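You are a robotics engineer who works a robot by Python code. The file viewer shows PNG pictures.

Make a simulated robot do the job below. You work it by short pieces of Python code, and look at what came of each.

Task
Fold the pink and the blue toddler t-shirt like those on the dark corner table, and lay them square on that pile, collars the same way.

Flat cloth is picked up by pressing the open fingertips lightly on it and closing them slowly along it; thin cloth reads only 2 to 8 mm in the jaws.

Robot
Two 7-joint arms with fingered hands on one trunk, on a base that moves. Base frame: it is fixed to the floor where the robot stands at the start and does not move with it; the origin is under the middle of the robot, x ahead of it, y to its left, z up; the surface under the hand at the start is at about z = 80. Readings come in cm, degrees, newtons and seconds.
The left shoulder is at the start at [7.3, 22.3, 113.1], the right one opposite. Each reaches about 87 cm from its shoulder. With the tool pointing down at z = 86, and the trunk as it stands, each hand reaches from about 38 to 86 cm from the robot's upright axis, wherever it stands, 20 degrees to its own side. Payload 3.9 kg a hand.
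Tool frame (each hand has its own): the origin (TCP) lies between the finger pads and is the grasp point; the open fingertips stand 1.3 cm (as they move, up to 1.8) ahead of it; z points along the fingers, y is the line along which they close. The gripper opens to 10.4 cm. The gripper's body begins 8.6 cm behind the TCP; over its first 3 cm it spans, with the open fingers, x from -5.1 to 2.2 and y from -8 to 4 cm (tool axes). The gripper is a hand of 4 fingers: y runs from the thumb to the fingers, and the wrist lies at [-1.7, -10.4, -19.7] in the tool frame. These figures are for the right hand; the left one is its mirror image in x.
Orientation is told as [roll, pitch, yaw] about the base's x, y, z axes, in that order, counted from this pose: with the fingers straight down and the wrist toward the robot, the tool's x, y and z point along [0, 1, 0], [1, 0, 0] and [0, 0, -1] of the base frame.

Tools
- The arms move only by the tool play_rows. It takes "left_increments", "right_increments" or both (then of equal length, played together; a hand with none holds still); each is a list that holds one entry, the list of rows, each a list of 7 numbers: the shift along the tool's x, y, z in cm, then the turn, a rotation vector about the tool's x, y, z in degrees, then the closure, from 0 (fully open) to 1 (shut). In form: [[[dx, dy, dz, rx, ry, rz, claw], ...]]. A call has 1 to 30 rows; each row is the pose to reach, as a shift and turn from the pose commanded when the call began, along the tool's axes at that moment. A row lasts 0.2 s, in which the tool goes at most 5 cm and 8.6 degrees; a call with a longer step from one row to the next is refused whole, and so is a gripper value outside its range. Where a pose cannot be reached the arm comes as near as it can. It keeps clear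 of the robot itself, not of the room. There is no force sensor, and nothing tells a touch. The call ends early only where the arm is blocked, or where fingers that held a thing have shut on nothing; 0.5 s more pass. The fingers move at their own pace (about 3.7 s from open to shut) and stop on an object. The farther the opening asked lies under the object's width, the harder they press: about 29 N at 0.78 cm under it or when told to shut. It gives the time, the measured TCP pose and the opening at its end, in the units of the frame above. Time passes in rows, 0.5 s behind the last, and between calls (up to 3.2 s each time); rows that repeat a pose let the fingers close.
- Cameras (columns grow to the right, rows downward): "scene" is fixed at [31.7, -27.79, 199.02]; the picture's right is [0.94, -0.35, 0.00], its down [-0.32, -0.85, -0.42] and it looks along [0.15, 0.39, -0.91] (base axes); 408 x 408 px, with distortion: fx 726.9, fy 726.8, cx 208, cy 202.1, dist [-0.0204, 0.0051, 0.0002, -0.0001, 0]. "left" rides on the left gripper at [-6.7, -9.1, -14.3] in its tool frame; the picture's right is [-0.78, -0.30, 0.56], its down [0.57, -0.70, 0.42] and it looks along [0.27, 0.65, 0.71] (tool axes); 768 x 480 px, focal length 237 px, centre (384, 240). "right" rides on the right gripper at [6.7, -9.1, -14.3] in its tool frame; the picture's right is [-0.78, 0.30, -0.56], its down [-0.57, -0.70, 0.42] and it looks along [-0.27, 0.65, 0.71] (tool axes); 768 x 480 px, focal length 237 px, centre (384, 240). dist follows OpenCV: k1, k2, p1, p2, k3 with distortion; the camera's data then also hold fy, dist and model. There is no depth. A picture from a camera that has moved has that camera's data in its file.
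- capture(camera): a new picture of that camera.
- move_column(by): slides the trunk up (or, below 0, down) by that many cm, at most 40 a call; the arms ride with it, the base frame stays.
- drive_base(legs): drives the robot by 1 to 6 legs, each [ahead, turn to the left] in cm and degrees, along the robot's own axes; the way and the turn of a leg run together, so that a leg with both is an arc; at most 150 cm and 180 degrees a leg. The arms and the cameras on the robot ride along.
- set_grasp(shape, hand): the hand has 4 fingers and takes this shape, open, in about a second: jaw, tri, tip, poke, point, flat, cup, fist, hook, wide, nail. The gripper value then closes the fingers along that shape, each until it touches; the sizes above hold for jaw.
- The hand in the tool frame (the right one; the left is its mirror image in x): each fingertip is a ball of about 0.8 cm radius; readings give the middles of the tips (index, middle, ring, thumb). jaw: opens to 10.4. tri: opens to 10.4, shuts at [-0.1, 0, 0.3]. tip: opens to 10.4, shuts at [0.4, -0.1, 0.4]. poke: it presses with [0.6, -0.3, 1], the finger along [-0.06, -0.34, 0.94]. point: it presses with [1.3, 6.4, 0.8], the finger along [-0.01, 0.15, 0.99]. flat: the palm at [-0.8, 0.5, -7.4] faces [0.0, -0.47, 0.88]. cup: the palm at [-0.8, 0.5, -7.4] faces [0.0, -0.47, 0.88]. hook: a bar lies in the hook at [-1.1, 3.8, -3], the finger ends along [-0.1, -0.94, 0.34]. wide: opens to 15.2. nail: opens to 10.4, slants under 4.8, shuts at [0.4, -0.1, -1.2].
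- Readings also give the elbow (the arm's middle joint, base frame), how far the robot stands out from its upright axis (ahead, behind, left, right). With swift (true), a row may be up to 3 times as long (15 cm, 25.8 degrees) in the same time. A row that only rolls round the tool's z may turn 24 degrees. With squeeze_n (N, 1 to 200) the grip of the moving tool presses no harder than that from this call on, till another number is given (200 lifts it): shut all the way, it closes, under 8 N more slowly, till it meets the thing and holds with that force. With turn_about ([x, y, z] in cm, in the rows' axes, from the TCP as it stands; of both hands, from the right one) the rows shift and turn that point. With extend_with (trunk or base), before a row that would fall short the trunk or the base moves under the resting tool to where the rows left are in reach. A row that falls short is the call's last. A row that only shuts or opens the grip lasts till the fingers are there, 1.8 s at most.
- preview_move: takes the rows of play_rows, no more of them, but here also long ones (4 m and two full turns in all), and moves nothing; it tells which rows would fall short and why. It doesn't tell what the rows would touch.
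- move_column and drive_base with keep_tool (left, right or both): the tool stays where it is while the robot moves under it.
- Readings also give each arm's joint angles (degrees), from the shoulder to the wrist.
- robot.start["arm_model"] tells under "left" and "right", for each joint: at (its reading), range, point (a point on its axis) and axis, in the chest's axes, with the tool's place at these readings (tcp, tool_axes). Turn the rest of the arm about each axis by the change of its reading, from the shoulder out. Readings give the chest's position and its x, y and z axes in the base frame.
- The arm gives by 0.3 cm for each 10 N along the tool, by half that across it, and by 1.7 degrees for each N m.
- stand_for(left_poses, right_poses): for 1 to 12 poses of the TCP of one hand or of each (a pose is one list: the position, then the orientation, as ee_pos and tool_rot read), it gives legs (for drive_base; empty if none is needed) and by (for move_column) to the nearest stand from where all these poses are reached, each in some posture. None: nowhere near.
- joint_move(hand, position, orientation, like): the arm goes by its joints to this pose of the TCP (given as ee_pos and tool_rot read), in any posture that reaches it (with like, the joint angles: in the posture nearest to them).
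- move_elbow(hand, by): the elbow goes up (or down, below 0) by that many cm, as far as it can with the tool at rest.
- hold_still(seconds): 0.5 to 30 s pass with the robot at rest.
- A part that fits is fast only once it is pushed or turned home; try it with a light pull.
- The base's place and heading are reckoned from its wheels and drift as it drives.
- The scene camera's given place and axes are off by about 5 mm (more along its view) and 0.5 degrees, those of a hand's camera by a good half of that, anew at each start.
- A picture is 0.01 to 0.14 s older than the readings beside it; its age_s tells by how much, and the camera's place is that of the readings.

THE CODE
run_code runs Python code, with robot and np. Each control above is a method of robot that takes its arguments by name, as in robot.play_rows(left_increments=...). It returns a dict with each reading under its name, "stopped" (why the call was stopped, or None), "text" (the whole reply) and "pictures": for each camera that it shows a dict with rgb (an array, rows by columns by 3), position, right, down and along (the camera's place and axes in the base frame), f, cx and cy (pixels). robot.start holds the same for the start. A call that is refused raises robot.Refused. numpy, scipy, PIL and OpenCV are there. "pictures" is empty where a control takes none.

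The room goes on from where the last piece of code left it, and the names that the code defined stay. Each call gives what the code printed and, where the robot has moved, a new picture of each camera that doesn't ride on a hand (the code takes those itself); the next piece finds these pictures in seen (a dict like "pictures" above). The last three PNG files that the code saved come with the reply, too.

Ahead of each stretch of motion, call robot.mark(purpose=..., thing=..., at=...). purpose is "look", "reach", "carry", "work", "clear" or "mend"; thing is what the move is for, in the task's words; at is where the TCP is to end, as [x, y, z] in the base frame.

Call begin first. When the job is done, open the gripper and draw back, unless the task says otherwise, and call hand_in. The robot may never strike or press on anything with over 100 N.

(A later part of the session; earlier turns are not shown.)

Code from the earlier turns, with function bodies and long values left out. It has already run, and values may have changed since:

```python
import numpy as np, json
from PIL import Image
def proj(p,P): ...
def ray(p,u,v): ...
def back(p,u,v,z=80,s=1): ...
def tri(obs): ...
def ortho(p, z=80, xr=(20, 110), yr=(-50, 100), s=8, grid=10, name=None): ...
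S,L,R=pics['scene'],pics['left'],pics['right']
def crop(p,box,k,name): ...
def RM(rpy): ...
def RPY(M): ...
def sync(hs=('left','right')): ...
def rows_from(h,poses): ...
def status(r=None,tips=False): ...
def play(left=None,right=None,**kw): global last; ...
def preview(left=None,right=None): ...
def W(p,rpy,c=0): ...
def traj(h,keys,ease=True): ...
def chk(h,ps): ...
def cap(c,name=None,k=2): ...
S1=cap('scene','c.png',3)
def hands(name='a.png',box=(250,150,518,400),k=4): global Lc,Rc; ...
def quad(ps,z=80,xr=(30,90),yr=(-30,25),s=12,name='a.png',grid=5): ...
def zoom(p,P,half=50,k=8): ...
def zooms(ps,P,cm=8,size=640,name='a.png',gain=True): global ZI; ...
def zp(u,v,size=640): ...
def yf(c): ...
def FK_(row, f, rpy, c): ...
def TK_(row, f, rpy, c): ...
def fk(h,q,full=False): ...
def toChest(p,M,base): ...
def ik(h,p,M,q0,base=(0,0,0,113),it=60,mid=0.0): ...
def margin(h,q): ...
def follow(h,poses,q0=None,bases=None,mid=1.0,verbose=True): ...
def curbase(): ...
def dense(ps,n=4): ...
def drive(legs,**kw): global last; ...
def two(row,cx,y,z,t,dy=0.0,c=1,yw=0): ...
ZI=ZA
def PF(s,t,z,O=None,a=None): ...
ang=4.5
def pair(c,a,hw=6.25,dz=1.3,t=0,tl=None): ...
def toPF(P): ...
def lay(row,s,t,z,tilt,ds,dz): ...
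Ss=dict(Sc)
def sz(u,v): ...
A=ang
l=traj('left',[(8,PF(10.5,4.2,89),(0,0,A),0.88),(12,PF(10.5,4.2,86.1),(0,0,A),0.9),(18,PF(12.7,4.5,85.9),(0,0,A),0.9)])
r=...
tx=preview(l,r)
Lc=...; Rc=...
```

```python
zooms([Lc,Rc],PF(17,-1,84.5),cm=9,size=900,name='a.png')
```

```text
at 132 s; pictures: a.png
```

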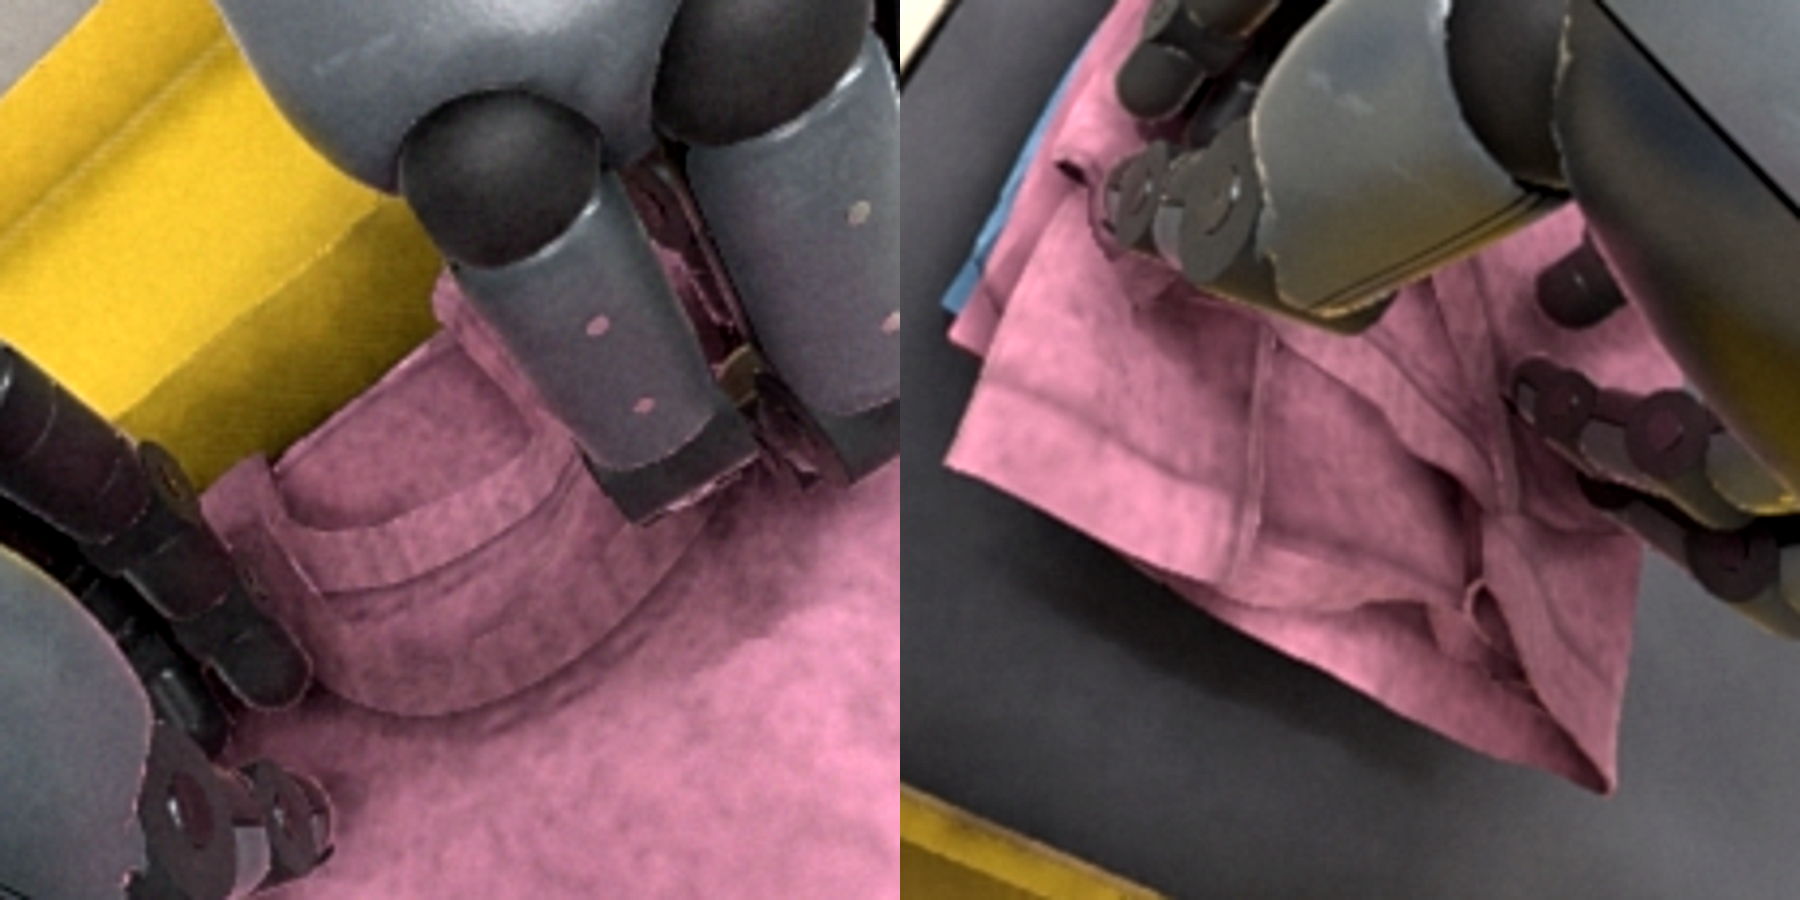

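```python
z9=lambda u,v: zp(u,v,900)
for nm,o in {'collar L':[z9(262,503),z9(1487,515)],'hemflap L':[z9(265,455),z9(1480,582)],'hemflap R':[z9(440,285),z9(1228,585)],'band mid':[z9(420,505),z9(1385,420)]}.items():
    X,e=tri(o); print(nm,toPF(X),e)
for nm,(u,v) in {'shoulder R':(1058,160),'collar R':(1135,305),'hem R':(945,463),'hem L':(1608,793),'shoulder L':(1640,540),'sh edge L':(1560,535)}.items():
    print(nm,[tuple(toPF(back(*z9(u,v),z=z))) for z in (83,84,85)])
```

```text
collar L [17.3  2.2 85.8] [np.float64(0.48), np.float64(0.48)]
hemflap L [18.5  1.9 85.8] [np.float64(0.3), np.float64(0.3)]
hemflap R [20.3 -3.  84.9] [np.float64(0.32), np.float64(0.32)]
band mid [16.2 -0.1 84.5] [np.float64(0.17), np.float64(0.17)]
shoulder R [(np.float64(14.3), np.float64(-8.6), np.float64(83.0)), (np.float64(14.9), np.float64(-8.9), np.float64(84.0)), (np.float64(15.4), np.float64(-9.2), np.float64(85.0))]
collar R [(np.float64(16.1), np.float64(-5.8), np.float64(83.0)), (np.float64(16.5), np.float64(-6.3), np.float64(84.0)), (np.float64(17.0), np.float64(-6.8), np.float64(85.0))]
hem R [(np.float64(20.2), np.float64(-8.2), np.float64(83.0)), (np.float64(20.3), np.float64(-8.5), np.float64(84.0)), (np.float64(20.5), np.float64(-8.9), np.float64(85.0))]
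hem L [(np.float64(20.0), np.float64(8.9), np.float64(83.0)), (np.float64(20.2), np.float64(7.5), np.float64(84.0)), (np.float64(20.4), np.float64(6.2), np.float64(85.0))]
shoulder L [(np.float64(14.5), np.float64(10.2), np.float64(83.0)), (np.float64(15.1), np.float64(8.8), np.float64(84.0)), (np.float64(15.6), np.float64(7.3), np.float64(85.0))]
sh edge L [(np.float64(15.6), np.float64(7.1), np.float64(83.0)), (np.float64(16.0), np.float64(5.9), np.float64(84.0)), (np.float64(16.5), np.float64(4.6), np.float64(85.0))]
at 132 s; pictures: none, as the robot has not moved
```

```python
l=traj('left',[(3,PF(12.8,4.9,87.6),(0,0,A),0.88),(7,PF(13.0,5.3,87.2),(0,3,A),0.7),(10,PF(13.0,5.3,85.6),(0,3,A),0.7),(18,PF(13.6,5.3,85.5),(0,3,A),1),(20,PF(13.6,5.3,85.5),(0,3,A),1),(24,PF(14.0,5.3,87.6),(0,3,A),1)])
r=traj('right',[(3,PF(14,-7.2,87.4),(0,0,A+180),0.88),(7,PF(13.1,-7.1,87.0),(0,-3,A+180),0.7),(10,PF(13.1,-7.1,85.3),(0,-3,A+180),0.7),(18,PF(13.7,-7.1,85.2),(0,-3,A+180),1),(20,PF(13.7,-7.1,85.2),(0,-3,A+180),1),(24,PF(14.1,-7.1,87.3),(0,-3,A+180),1)])
tx=preview(l,r); print(tx)
if 'every row' in tx:
    play(l,r); status()
    hands('b.png',box=(250,150,518,460)); Sc=cap('scene'); zooms([Sc],(44,62,83),cm=16,size=900)
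```

```text
every row is in reach
left fingertips at the last pose, as now bent (base frame): [[51.8, 69.1, 87.1], [51.5, 71.0, 87.2], [51.5, 73.0, 87.5], [49.0, 69.7, 87.3]]
right fingertips at the last pose, as now bent (base frame): [[50.5, 56.5, 86.9], [50.5, 58.4, 87.0], [50.7, 60.4, 87.3], [52.7, 57.5, 87.0]]
left pos [50.47, 69.73, 87.61] cmd [50.44 69.78 87.6 ] rot [-0.1, 2.9, 4.3] gap 0.25 c 1.0 J [48.6, 46.5, -49.0, 108.6, 59.6, -66.6, 14.9]
right pos [51.57, 57.4, 87.26] cmd [51.51 57.43 87.3 ] rot [0.1, -3.1, -175.6] gap 0.19 c 1.0 J [50.8, 35.4, -39.7, 95.1, 101.0, -97.2, -70.1]
t 137.9 stopped None chest [18.65, 20.63, 113.15] base [18.71, 20.64, 52.3]
at 139 s; pictures: scene, b.png, a.png
```

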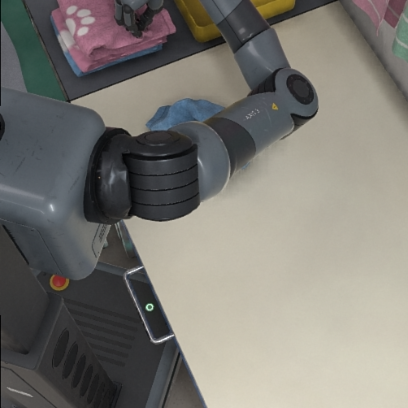

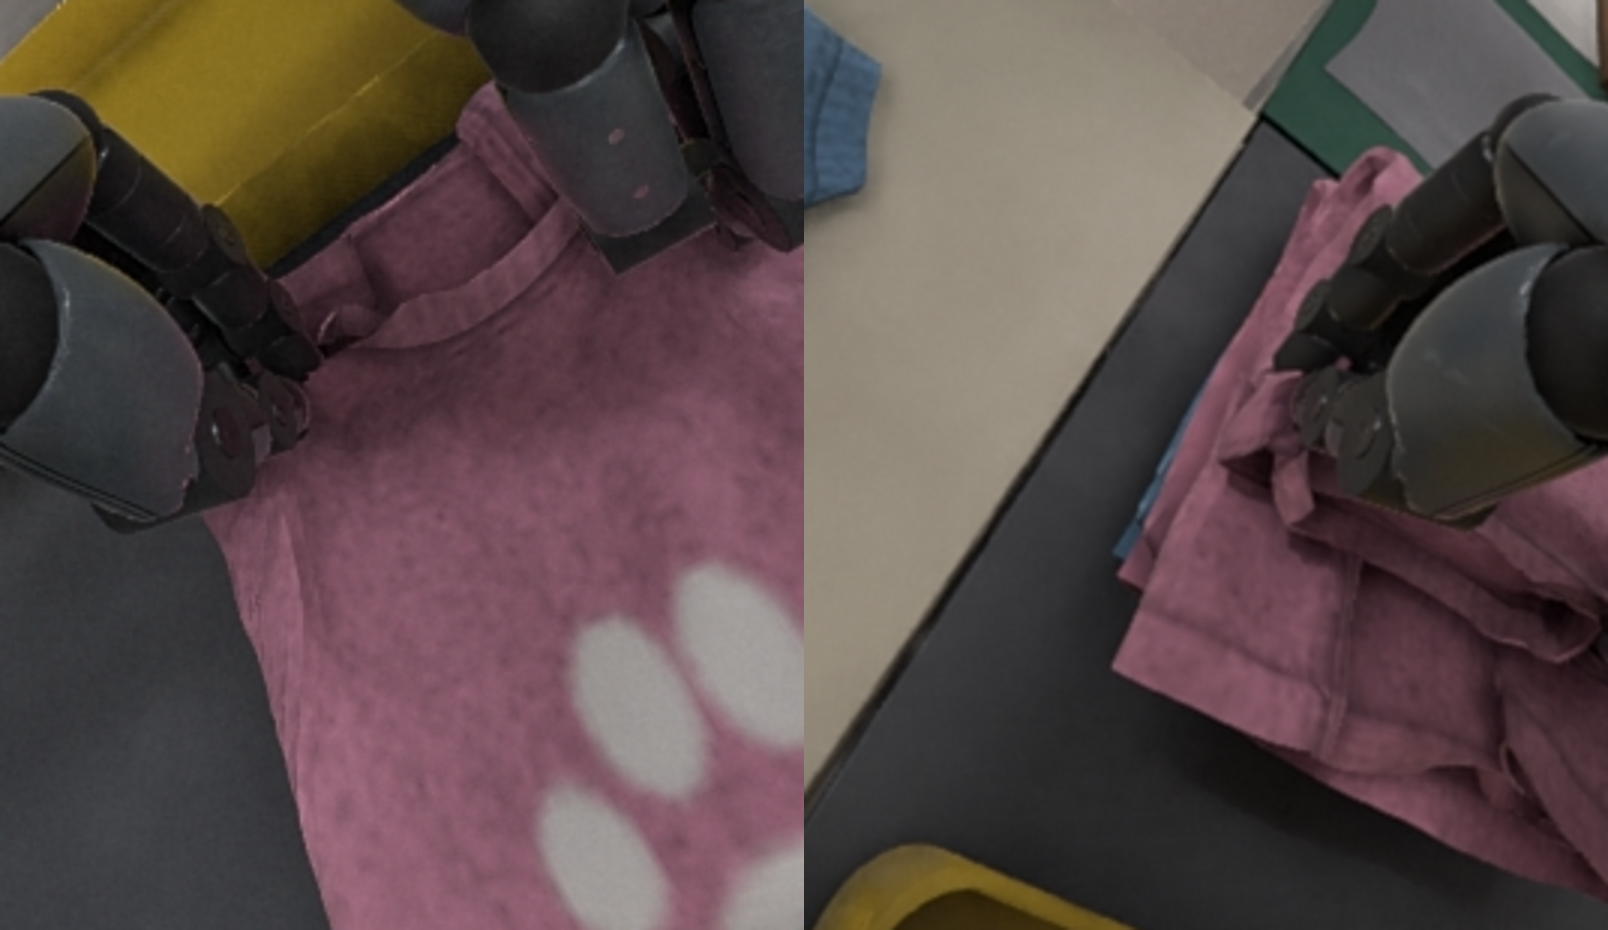

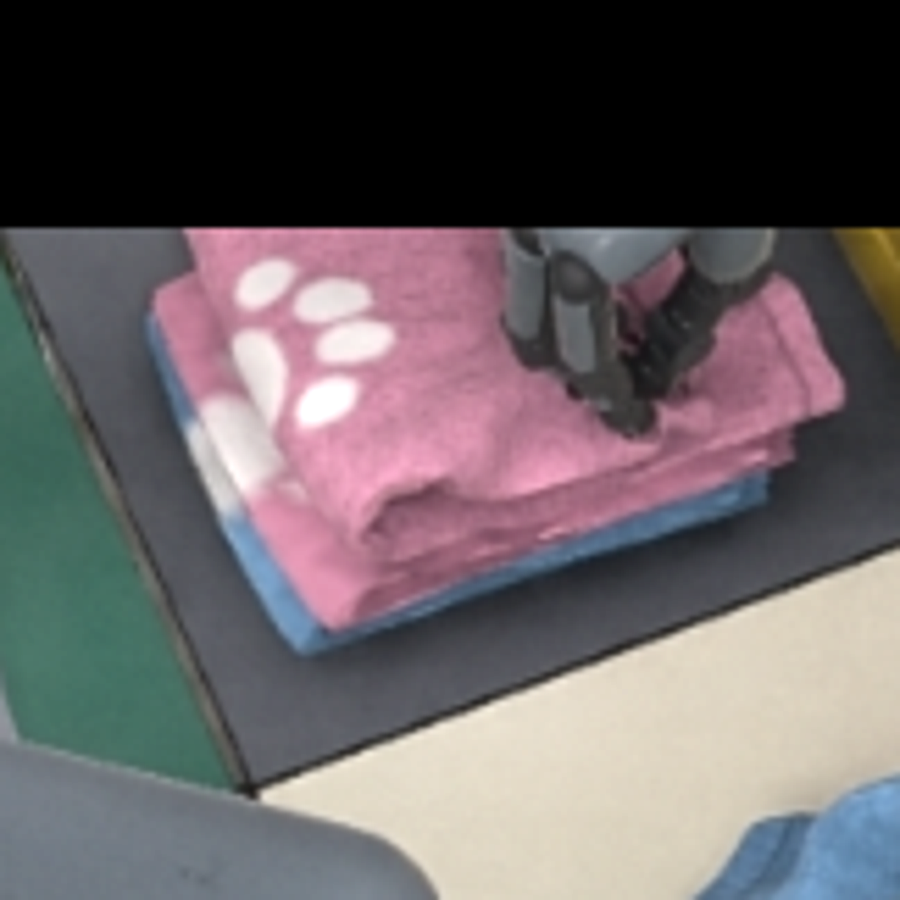

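```python
l=traj('left',[(4,PF(14.4,5.3,85.9),(0,3,A),1),FK_(12,PF(18.0,5.4,85.2),(0,12,A),0.7),FK_(17,PF(18.2,5.6,90),(0,8,A),0.7)])
r=traj('right',[(4,PF(14.5,-7.0,85.6),(0,-3,A+180),1),TK_(12,PF(18.1,-6.8,84.8),(0,-12,A+180),0.7),TK_(17,PF(18.3,-8,90),(0,-8,A+180),0.7)])
tx=preview(l,r); print(tx)
if 'every row' in tx:
    play(l,r); status()
    hands('b.png',box=(250,150,518,480)); Sc=cap('scene'); zooms([Sc],(44,62,83),cm=16,size=900)
```

```text
every row is in reach
left fingertips at the last pose, as now bent (base frame): [[53.3, 69.5, 90.2], [53.1, 71.4, 90.2], [52.4, 73.3, 90.5], [52.2, 70.2, 90.7]]
right fingertips at the last pose, as now bent (base frame): [[52.5, 55.8, 90.3], [52.6, 57.7, 90.3], [53.0, 59.6, 90.7], [53.4, 56.8, 90.7]]
left pos [52.37, 70.23, 90.68] cmd [52.31 70.23 90.73] rot [0.1, 8.2, 4.2] gap 3.1 c 0.7 J [56.8, 42.0, -49.2, 101.7, 64.3, -74.8, 14.1]
right pos [53.55, 56.66, 90.6] cmd [53.46 56.68 90.63] rot [-0.2, -8.0, -175.5] gap 2.94 c 0.7 J [52.0, 37.7, -35.3, 92.7, 108.1, -100.7, -71.3]
t 146.1 stopped None chest [18.66, 20.65, 113.06] base [18.71, 20.63, 52.3]
at 146 s; pictures: scene, b.png, a.png
```

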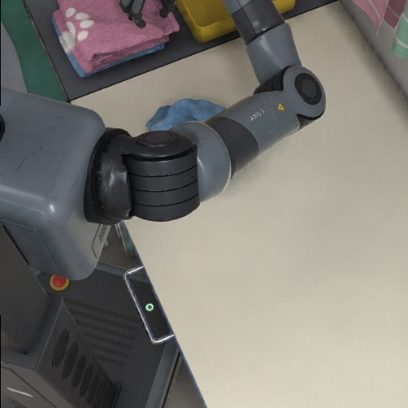

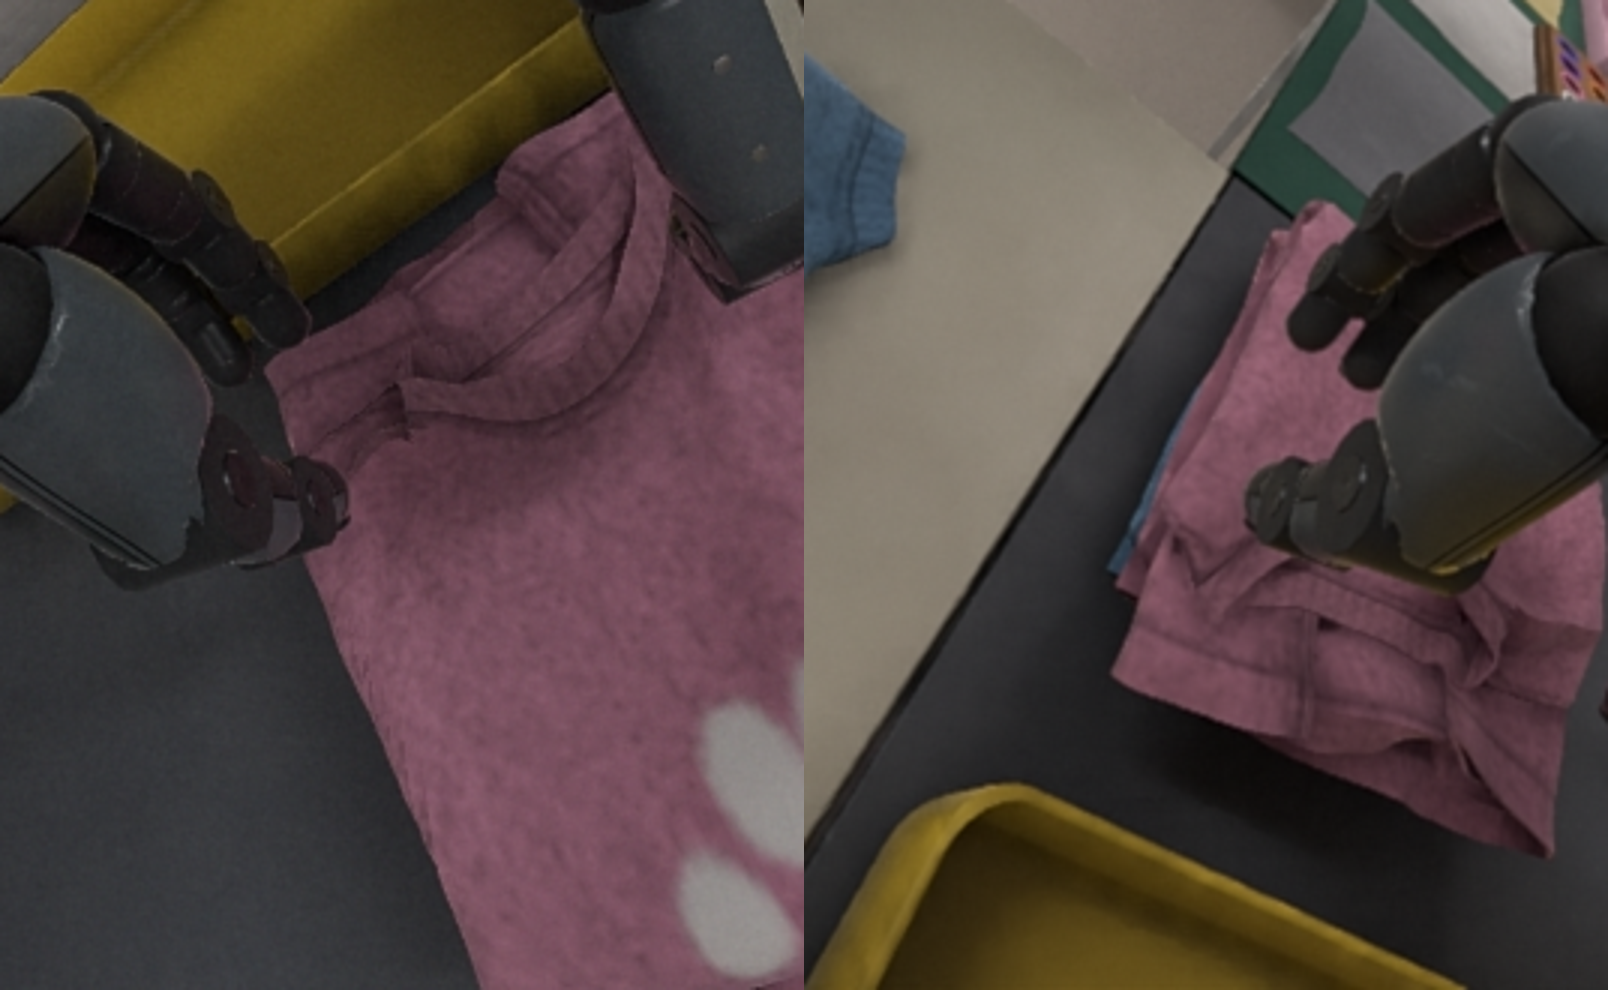

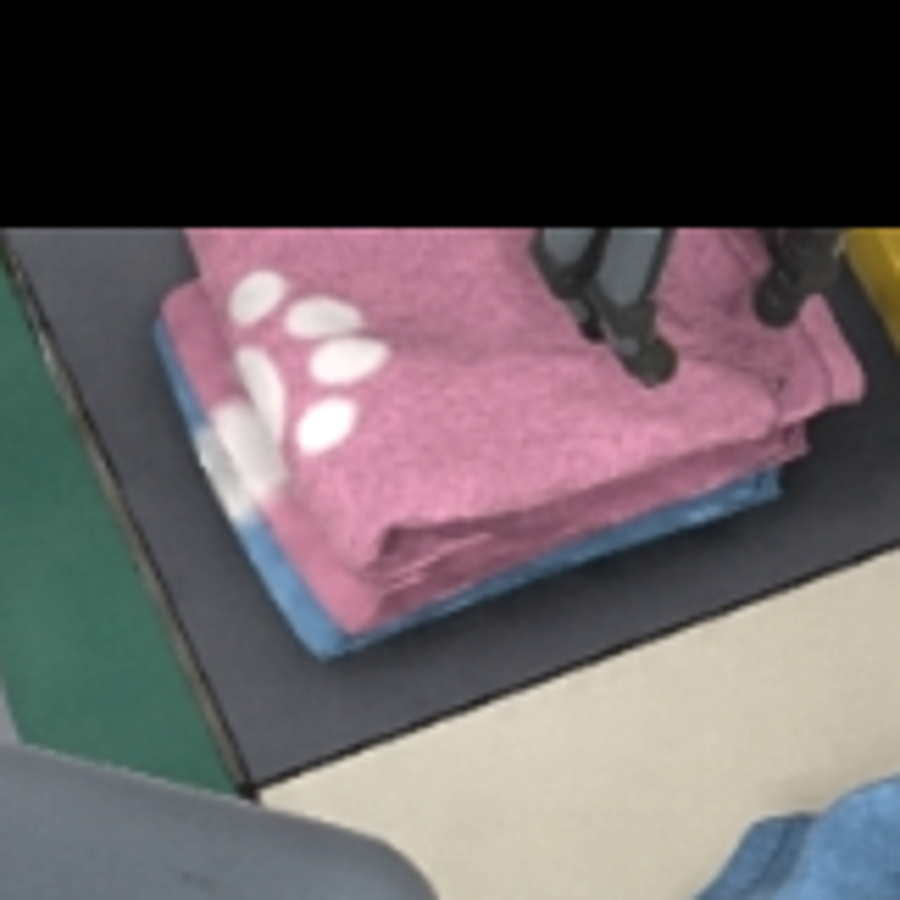

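```python
Ss=dict(Sc); Ss['position']=Sc['position']+np.array([1.1,-1.9,0])
hp=lambda u,v: (Lc,290+u/3,150+v/3) if u<804 else (Rc,210+(u-804)/3,150+v/3)
for nm,o in {'toe1':[hp(738,915),sz(258,297)],'toe2 top':[hp(735,705),sz(361,320)],'hemflap R':[hp(497,180),sz(820,296)],'collarL':[hp(410,345),hp(1470,690)],'neck':[hp(560,420),hp(1478,555)],'corner R':[hp(1315,203),sz(382,535)]}.items():
    X,e=tri(o); print(nm,toPF(X),e)
Image.fromarray(Lc['rgb']).resize((1536,960),Image.LANCZOS).save('a.png')
ortho(Lc,z=85,xr=(34,64),yr=(50,80),s=25,grid=5,name='b.png')
```

```text
toe1 [ 3.7  2.9 86.1] [np.float64(0.12), np.float64(0.12)]
toe2 top [ 6.6  0.8 85.6] [np.float64(0.12), np.float64(0.12)]
hemflap R [22.9 -2.2 81.8] [np.float64(0.0), np.float64(0.0)]
collarL [17.7  2.9 85.1] [np.float64(0.23), np.float64(0.23)]
neck [13.7  0.9 86.5] [np.float64(0.57), np.float64(0.57)]
corner R [ 3.9 -9.  86.8] [np.float64(0.0), np.float64(0.0)]
at 146 s; pictures: a.png, b.png
```

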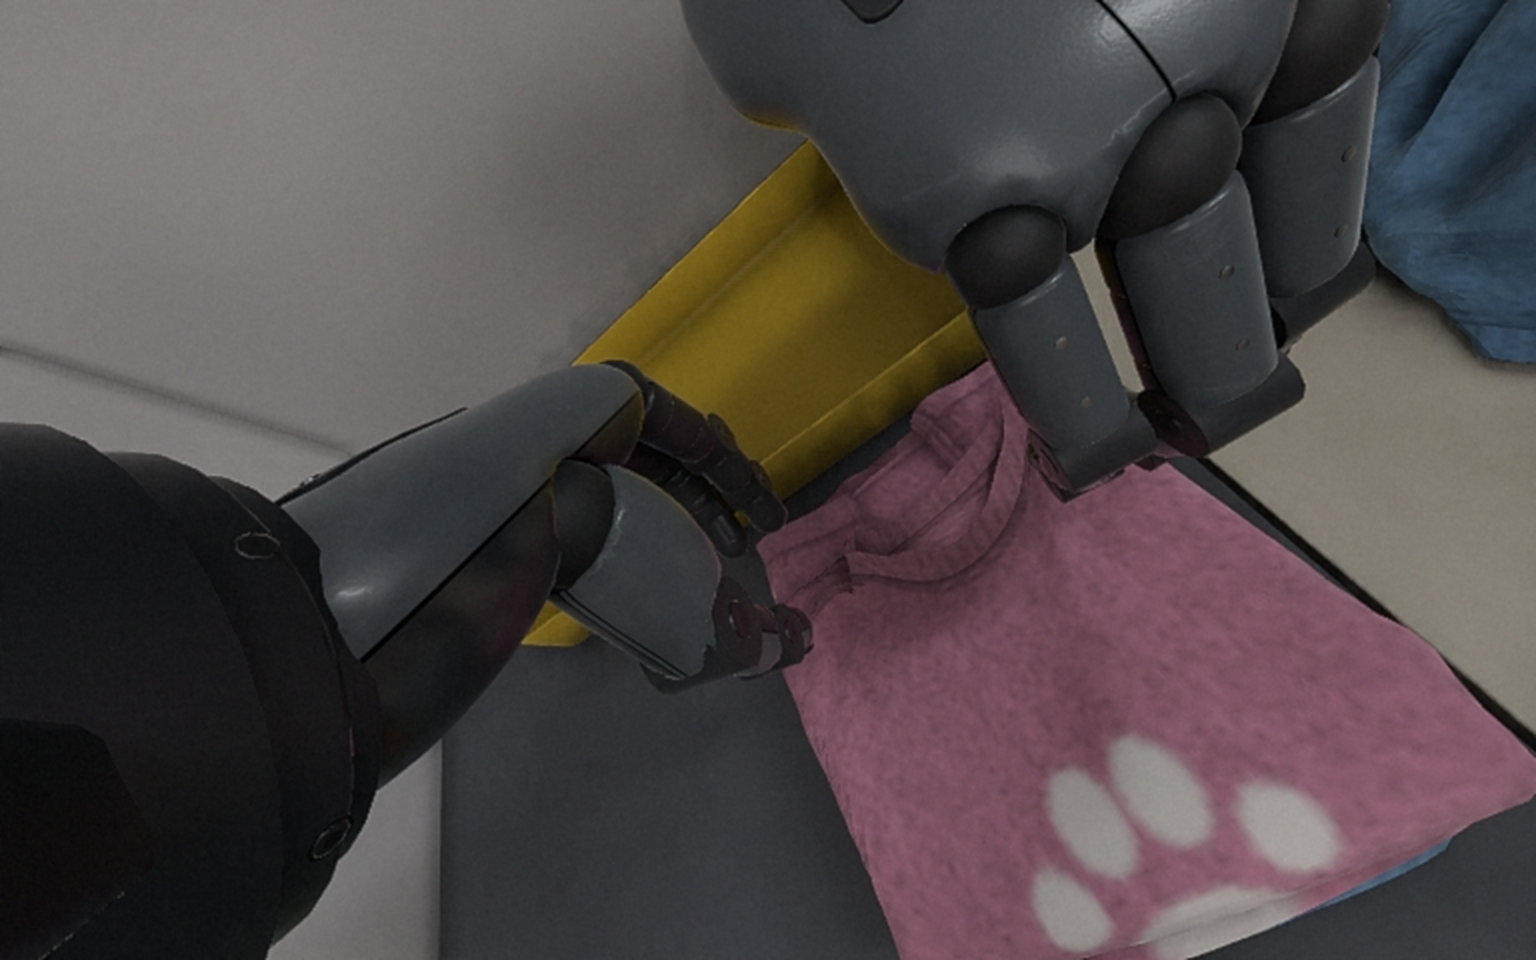

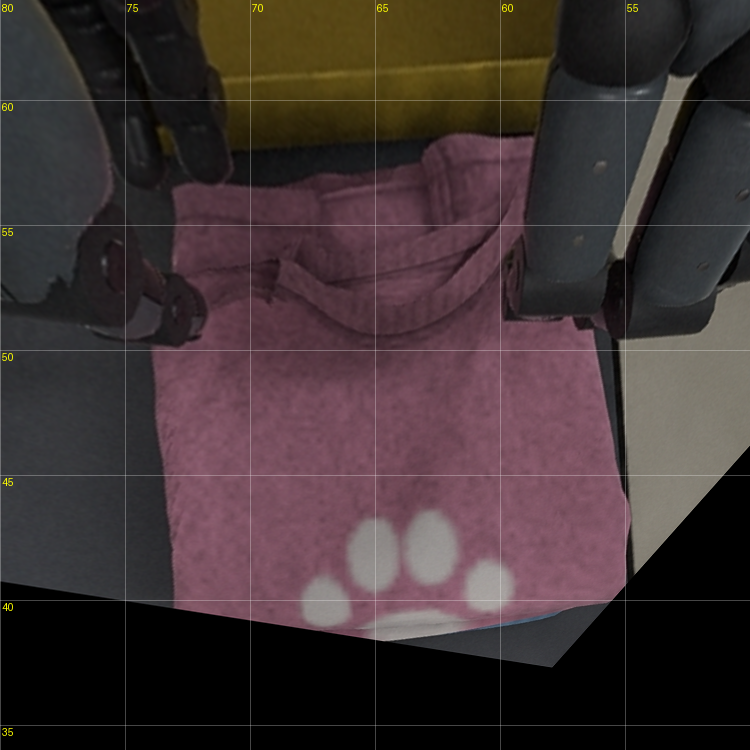

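```python
def rel(p,b=None):
    b=b or curbase(); a=np.radians(b[2])
    return np.array([b[0]+p[0]*np.cos(a)-p[1]*np.sin(a),b[1]+p[0]*np.sin(a)+p[1]*np.cos(a),p[2]])
hd=curbase()[2]
l=traj('left',[(5,(48,72,98),(0,8,A+5),0.68),(15,rel((48,40,101)),(0,10,hd-25),0.6)])
r=traj('right',[(5,(57,50,98),(0,0,A+160),0.68),(15,rel((52,8,101)),(0,10,hd+55),0.6)])
robot.mark(purpose='clear',thing='pink t-shirt on the pile',at=list(l[-1][0]))
print(chk('left',l),chk('right',r),l[-1][0],r[-1][0]); tx=preview(l,r); print(tx)
if 'every row' in tx and chk('right',r)[1]<8.6:
    play(l,r); status()
    Lc=cap('left','b.png'); Rc=cap('right','c.png'); Sc=cap('scene'); Lk,Rk=Lc,Rc
```

```text
(np.float64(4.71), np.float64(2.42)) (np.float64(3.14), np.float64(7.75)) [ 16.36391928  83.08979511 101.        ] [ 44.12929539  66.68601842 101.        ]
every row is in reach
left fingertips at the last pose, as now bent (base frame): [[18.8, 83.3, 100.2], [17.9, 85.2, 100.2], [17.0, 86.9, 100.5], [14.2, 82.0, 101.2]]
right fingertips at the last pose, as now bent (base frame): [[42.7, 68.5, 100.2], [44.6, 69.1, 100.2], [46.5, 69.9, 100.6], [44.9, 64.3, 101.1]]
left pos [16.39, 83.13, 101.04] cmd [ 16.36  83.09 101.  ] rot [-0.1, 9.9, 27.4] gap 3.95 c 0.6 J [-5.4, 90.2, 20.2, 117.5, 96.5, -76.0, 1.9]
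right pos [44.15, 66.66, 100.95] cmd [ 44.13  66.69 101.  ] rot [0.1, 10.0, 107.4] gap 4.01 c 0.6 J [72.6, 32.5, -50.8, 106.0, 71.2, -85.7, 26.2]
t 149.5 stopped None chest [18.64, 20.63, 113.06] base [18.71, 20.63, 52.3]
at 149 s; pictures: scene, b.png, c.png
```

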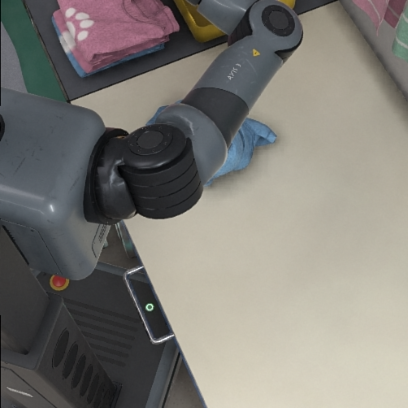

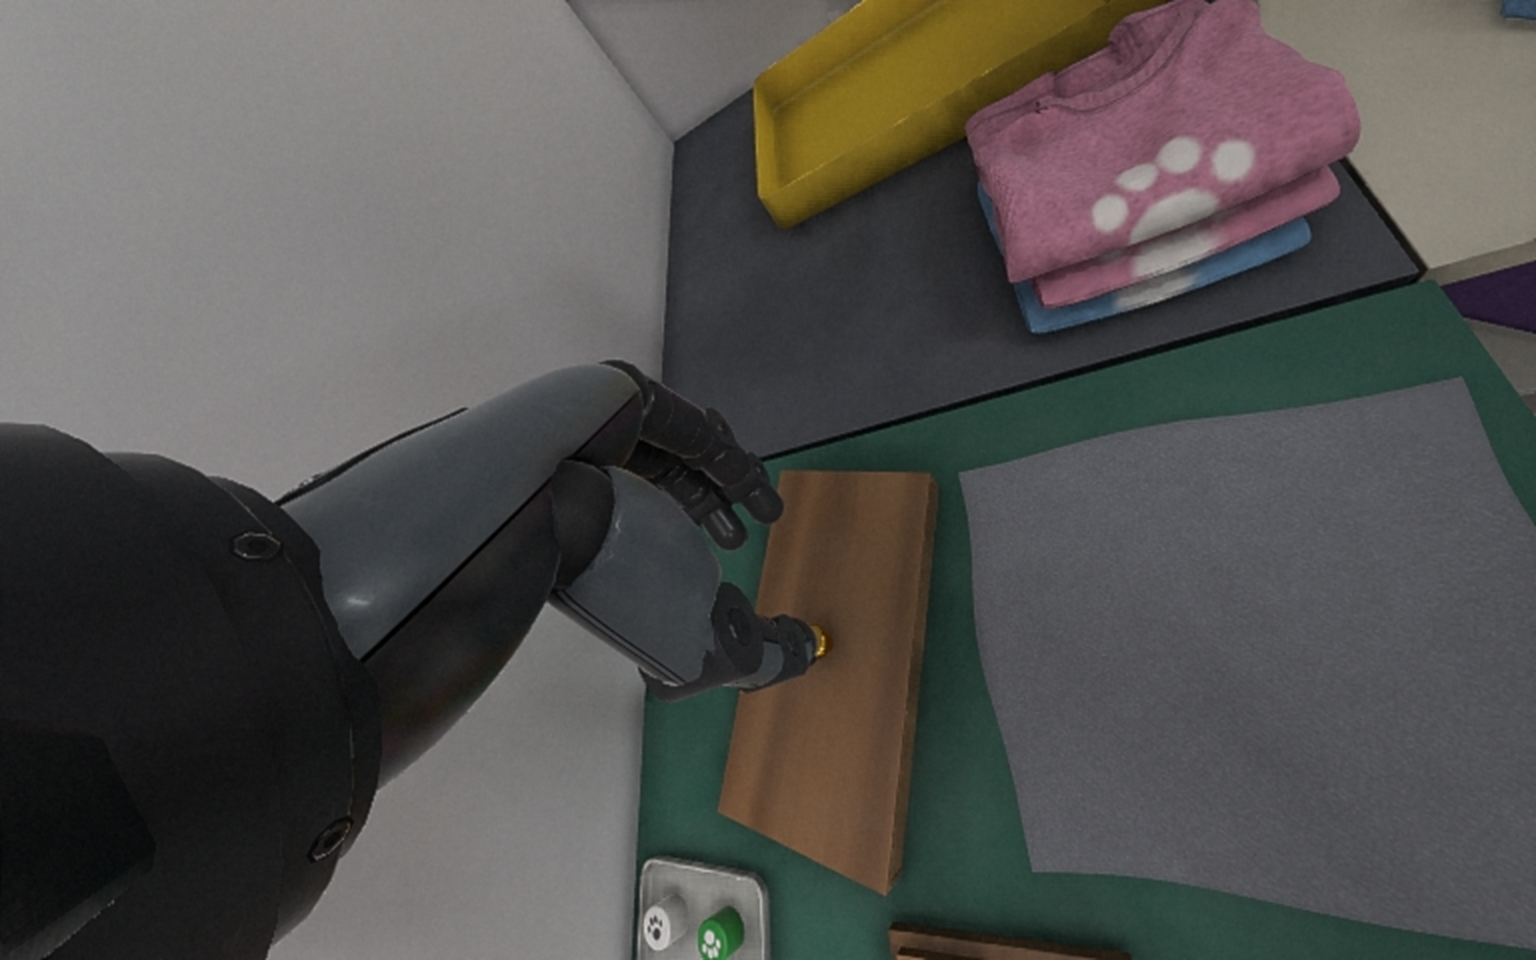

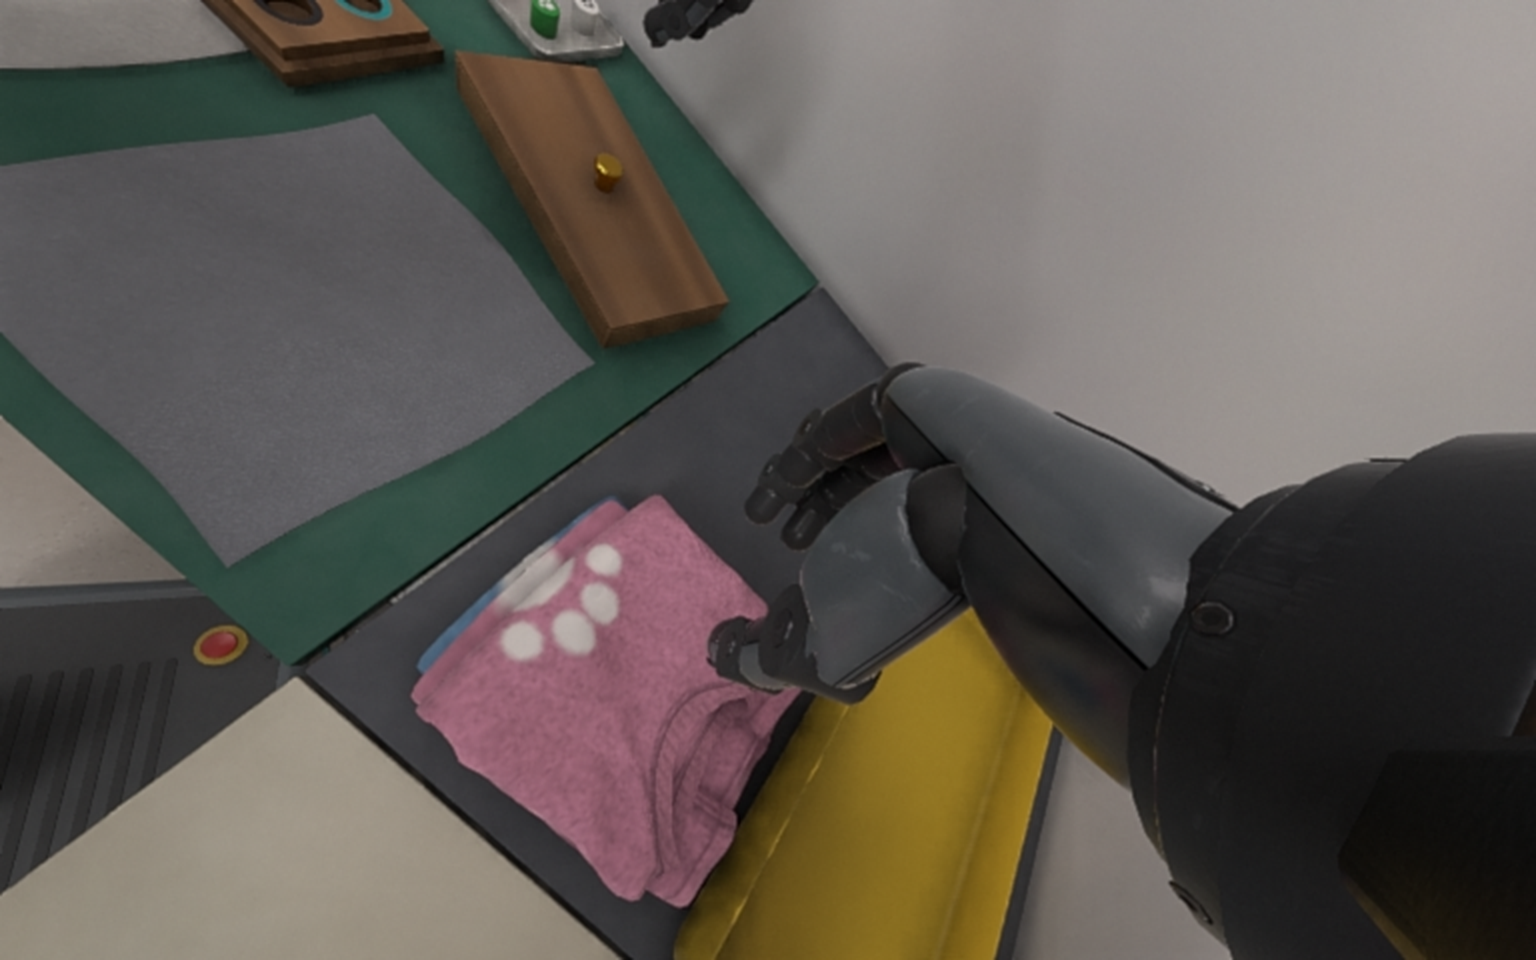

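```python
robot.mark(purpose='reach',thing='blue t-shirt',at=[47,42,82])
drive([[-18,0],[0,-48]])
Lc=cap('left','b.png'); Rc=cap('right','c.png'); Sc=cap('scene')
zooms([Sc],(55,35,82),cm=14,size=1100)
```

```text
left pos [52.58, 49.39, 100.98] cmd [ 52.58  49.39 100.98] rot [-0.1, 10.1, -20.8] gap 3.95 c 0.6 J [-5.2, 90.3, 19.9, 117.5, 96.5, -76.1, 2.0]
right pos [58.84, 17.68, 100.98] cmd [ 58.84  17.68 100.98] rot [0.0, 10.1, 58.8] gap 4.03 c 0.6 J [72.7, 32.5, -50.8, 106.1, 71.1, -85.9, 26.7]
t 153.6 stopped None chest [7.5, 6.05, 113.07] base [7.53, 5.99, 4.1]
at 154 s; pictures: scene, b.png, c.png, a.png
```

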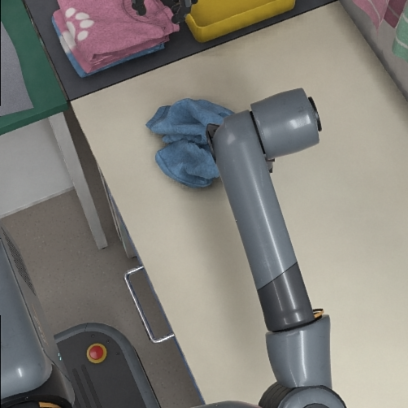

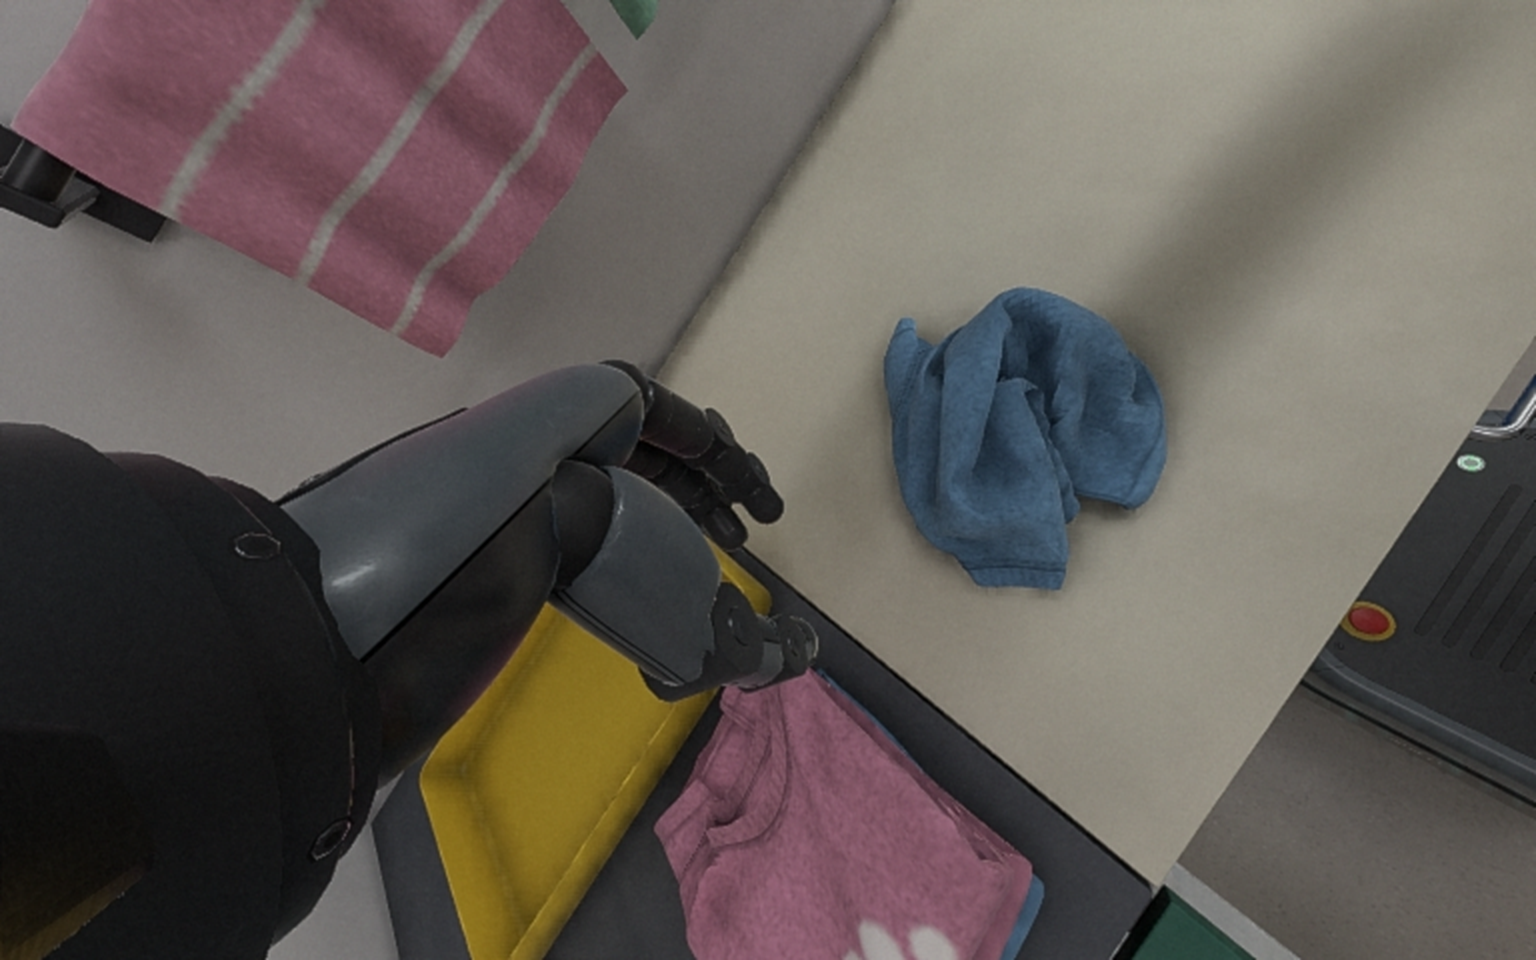

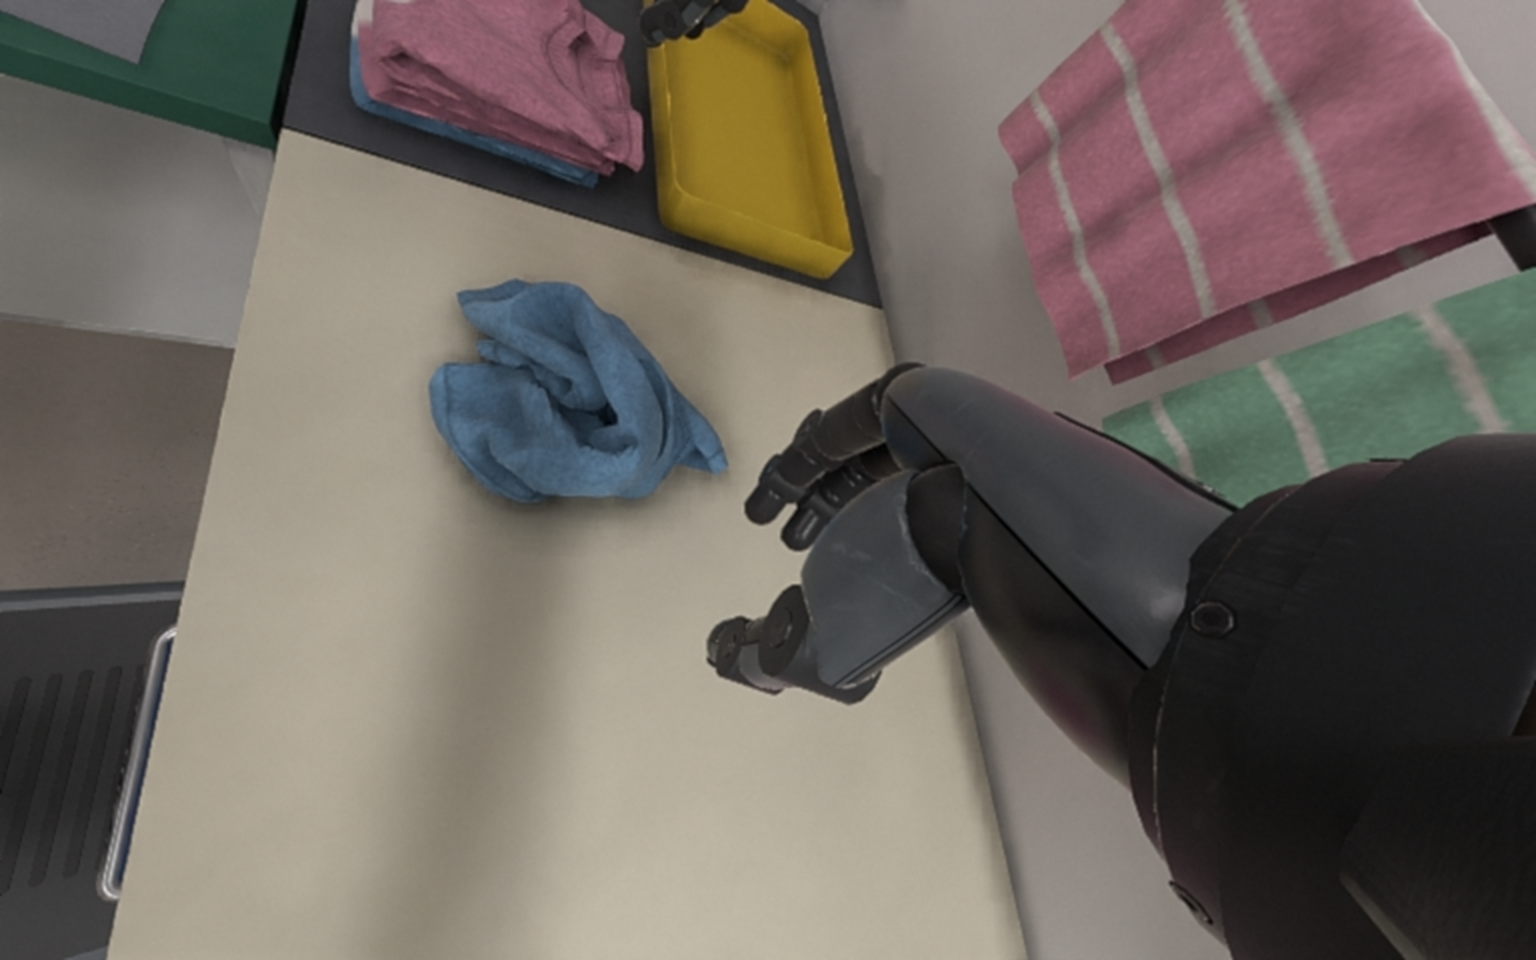

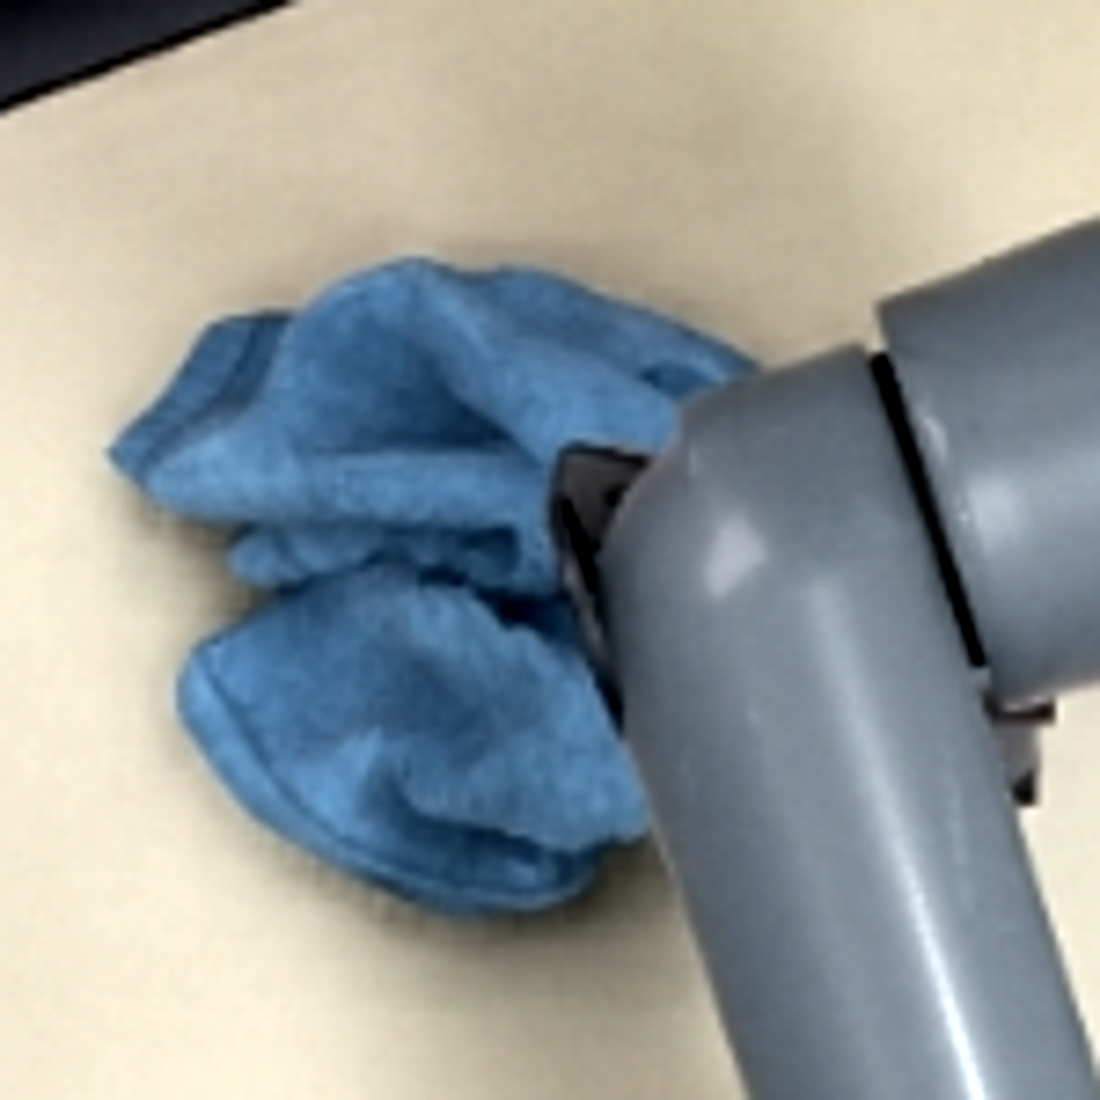

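```python
def zoomb(ps,P,cm=8,size=900,name='a.png',top=None):
    # stretch contrast on the blue cloth
    M=Image.new('RGB',(size*len(ps),size)); info=[]
    for i,p in enumerate(ps):
        d=np.array(P)-p['position']; zc=d@p['along']; half=max(8,int(cm*p['f']/zc))
        im,o=zoom(p,P,half,1); a=np.asarray(im.resize((size,size),Image.LANCZOS)).astype(float)
        m=(a[...,2]>a[...,0]+15)
        if m.sum()>100:
            hi=np.percentile(a[...,2][m],99.5); lo=np.percentile(a[...,0][m],0.5)*0.8
            a=np.clip((a-lo)/(hi-lo),0,1)**1.15*255
        M.paste(Image.fromarray(a.astype(np.uint8)),(i*size,0)); info.append((p,o,2*half/size,i*size))
    M.save(name)
    global ZI; ZI=info
zoomb([Lc,Rc],(56,35,82),cm=14,size=1000,name='a.png')
ZA=ZI
zoomb([L,S1],(56,35,82),cm=14,size=1000,name='b.png')
print('desk corner',back(Lc,1152,888,79.7,2),back(Rc,281,128,79.7,2),back(S1,212,303,79.7,3))
quad([Lc,Rc,S1],z=80.5,xr=(40,72),yr=(20,52),s=22,name='c.png')
```

```text
desk corner [34.51256578 52.56914221 79.7       ] [34.21520007 51.61318622 79.7       ] [33.82139708 53.13012413 79.7       ]
at 154 s; pictures: a.png, b.png, c.png
```

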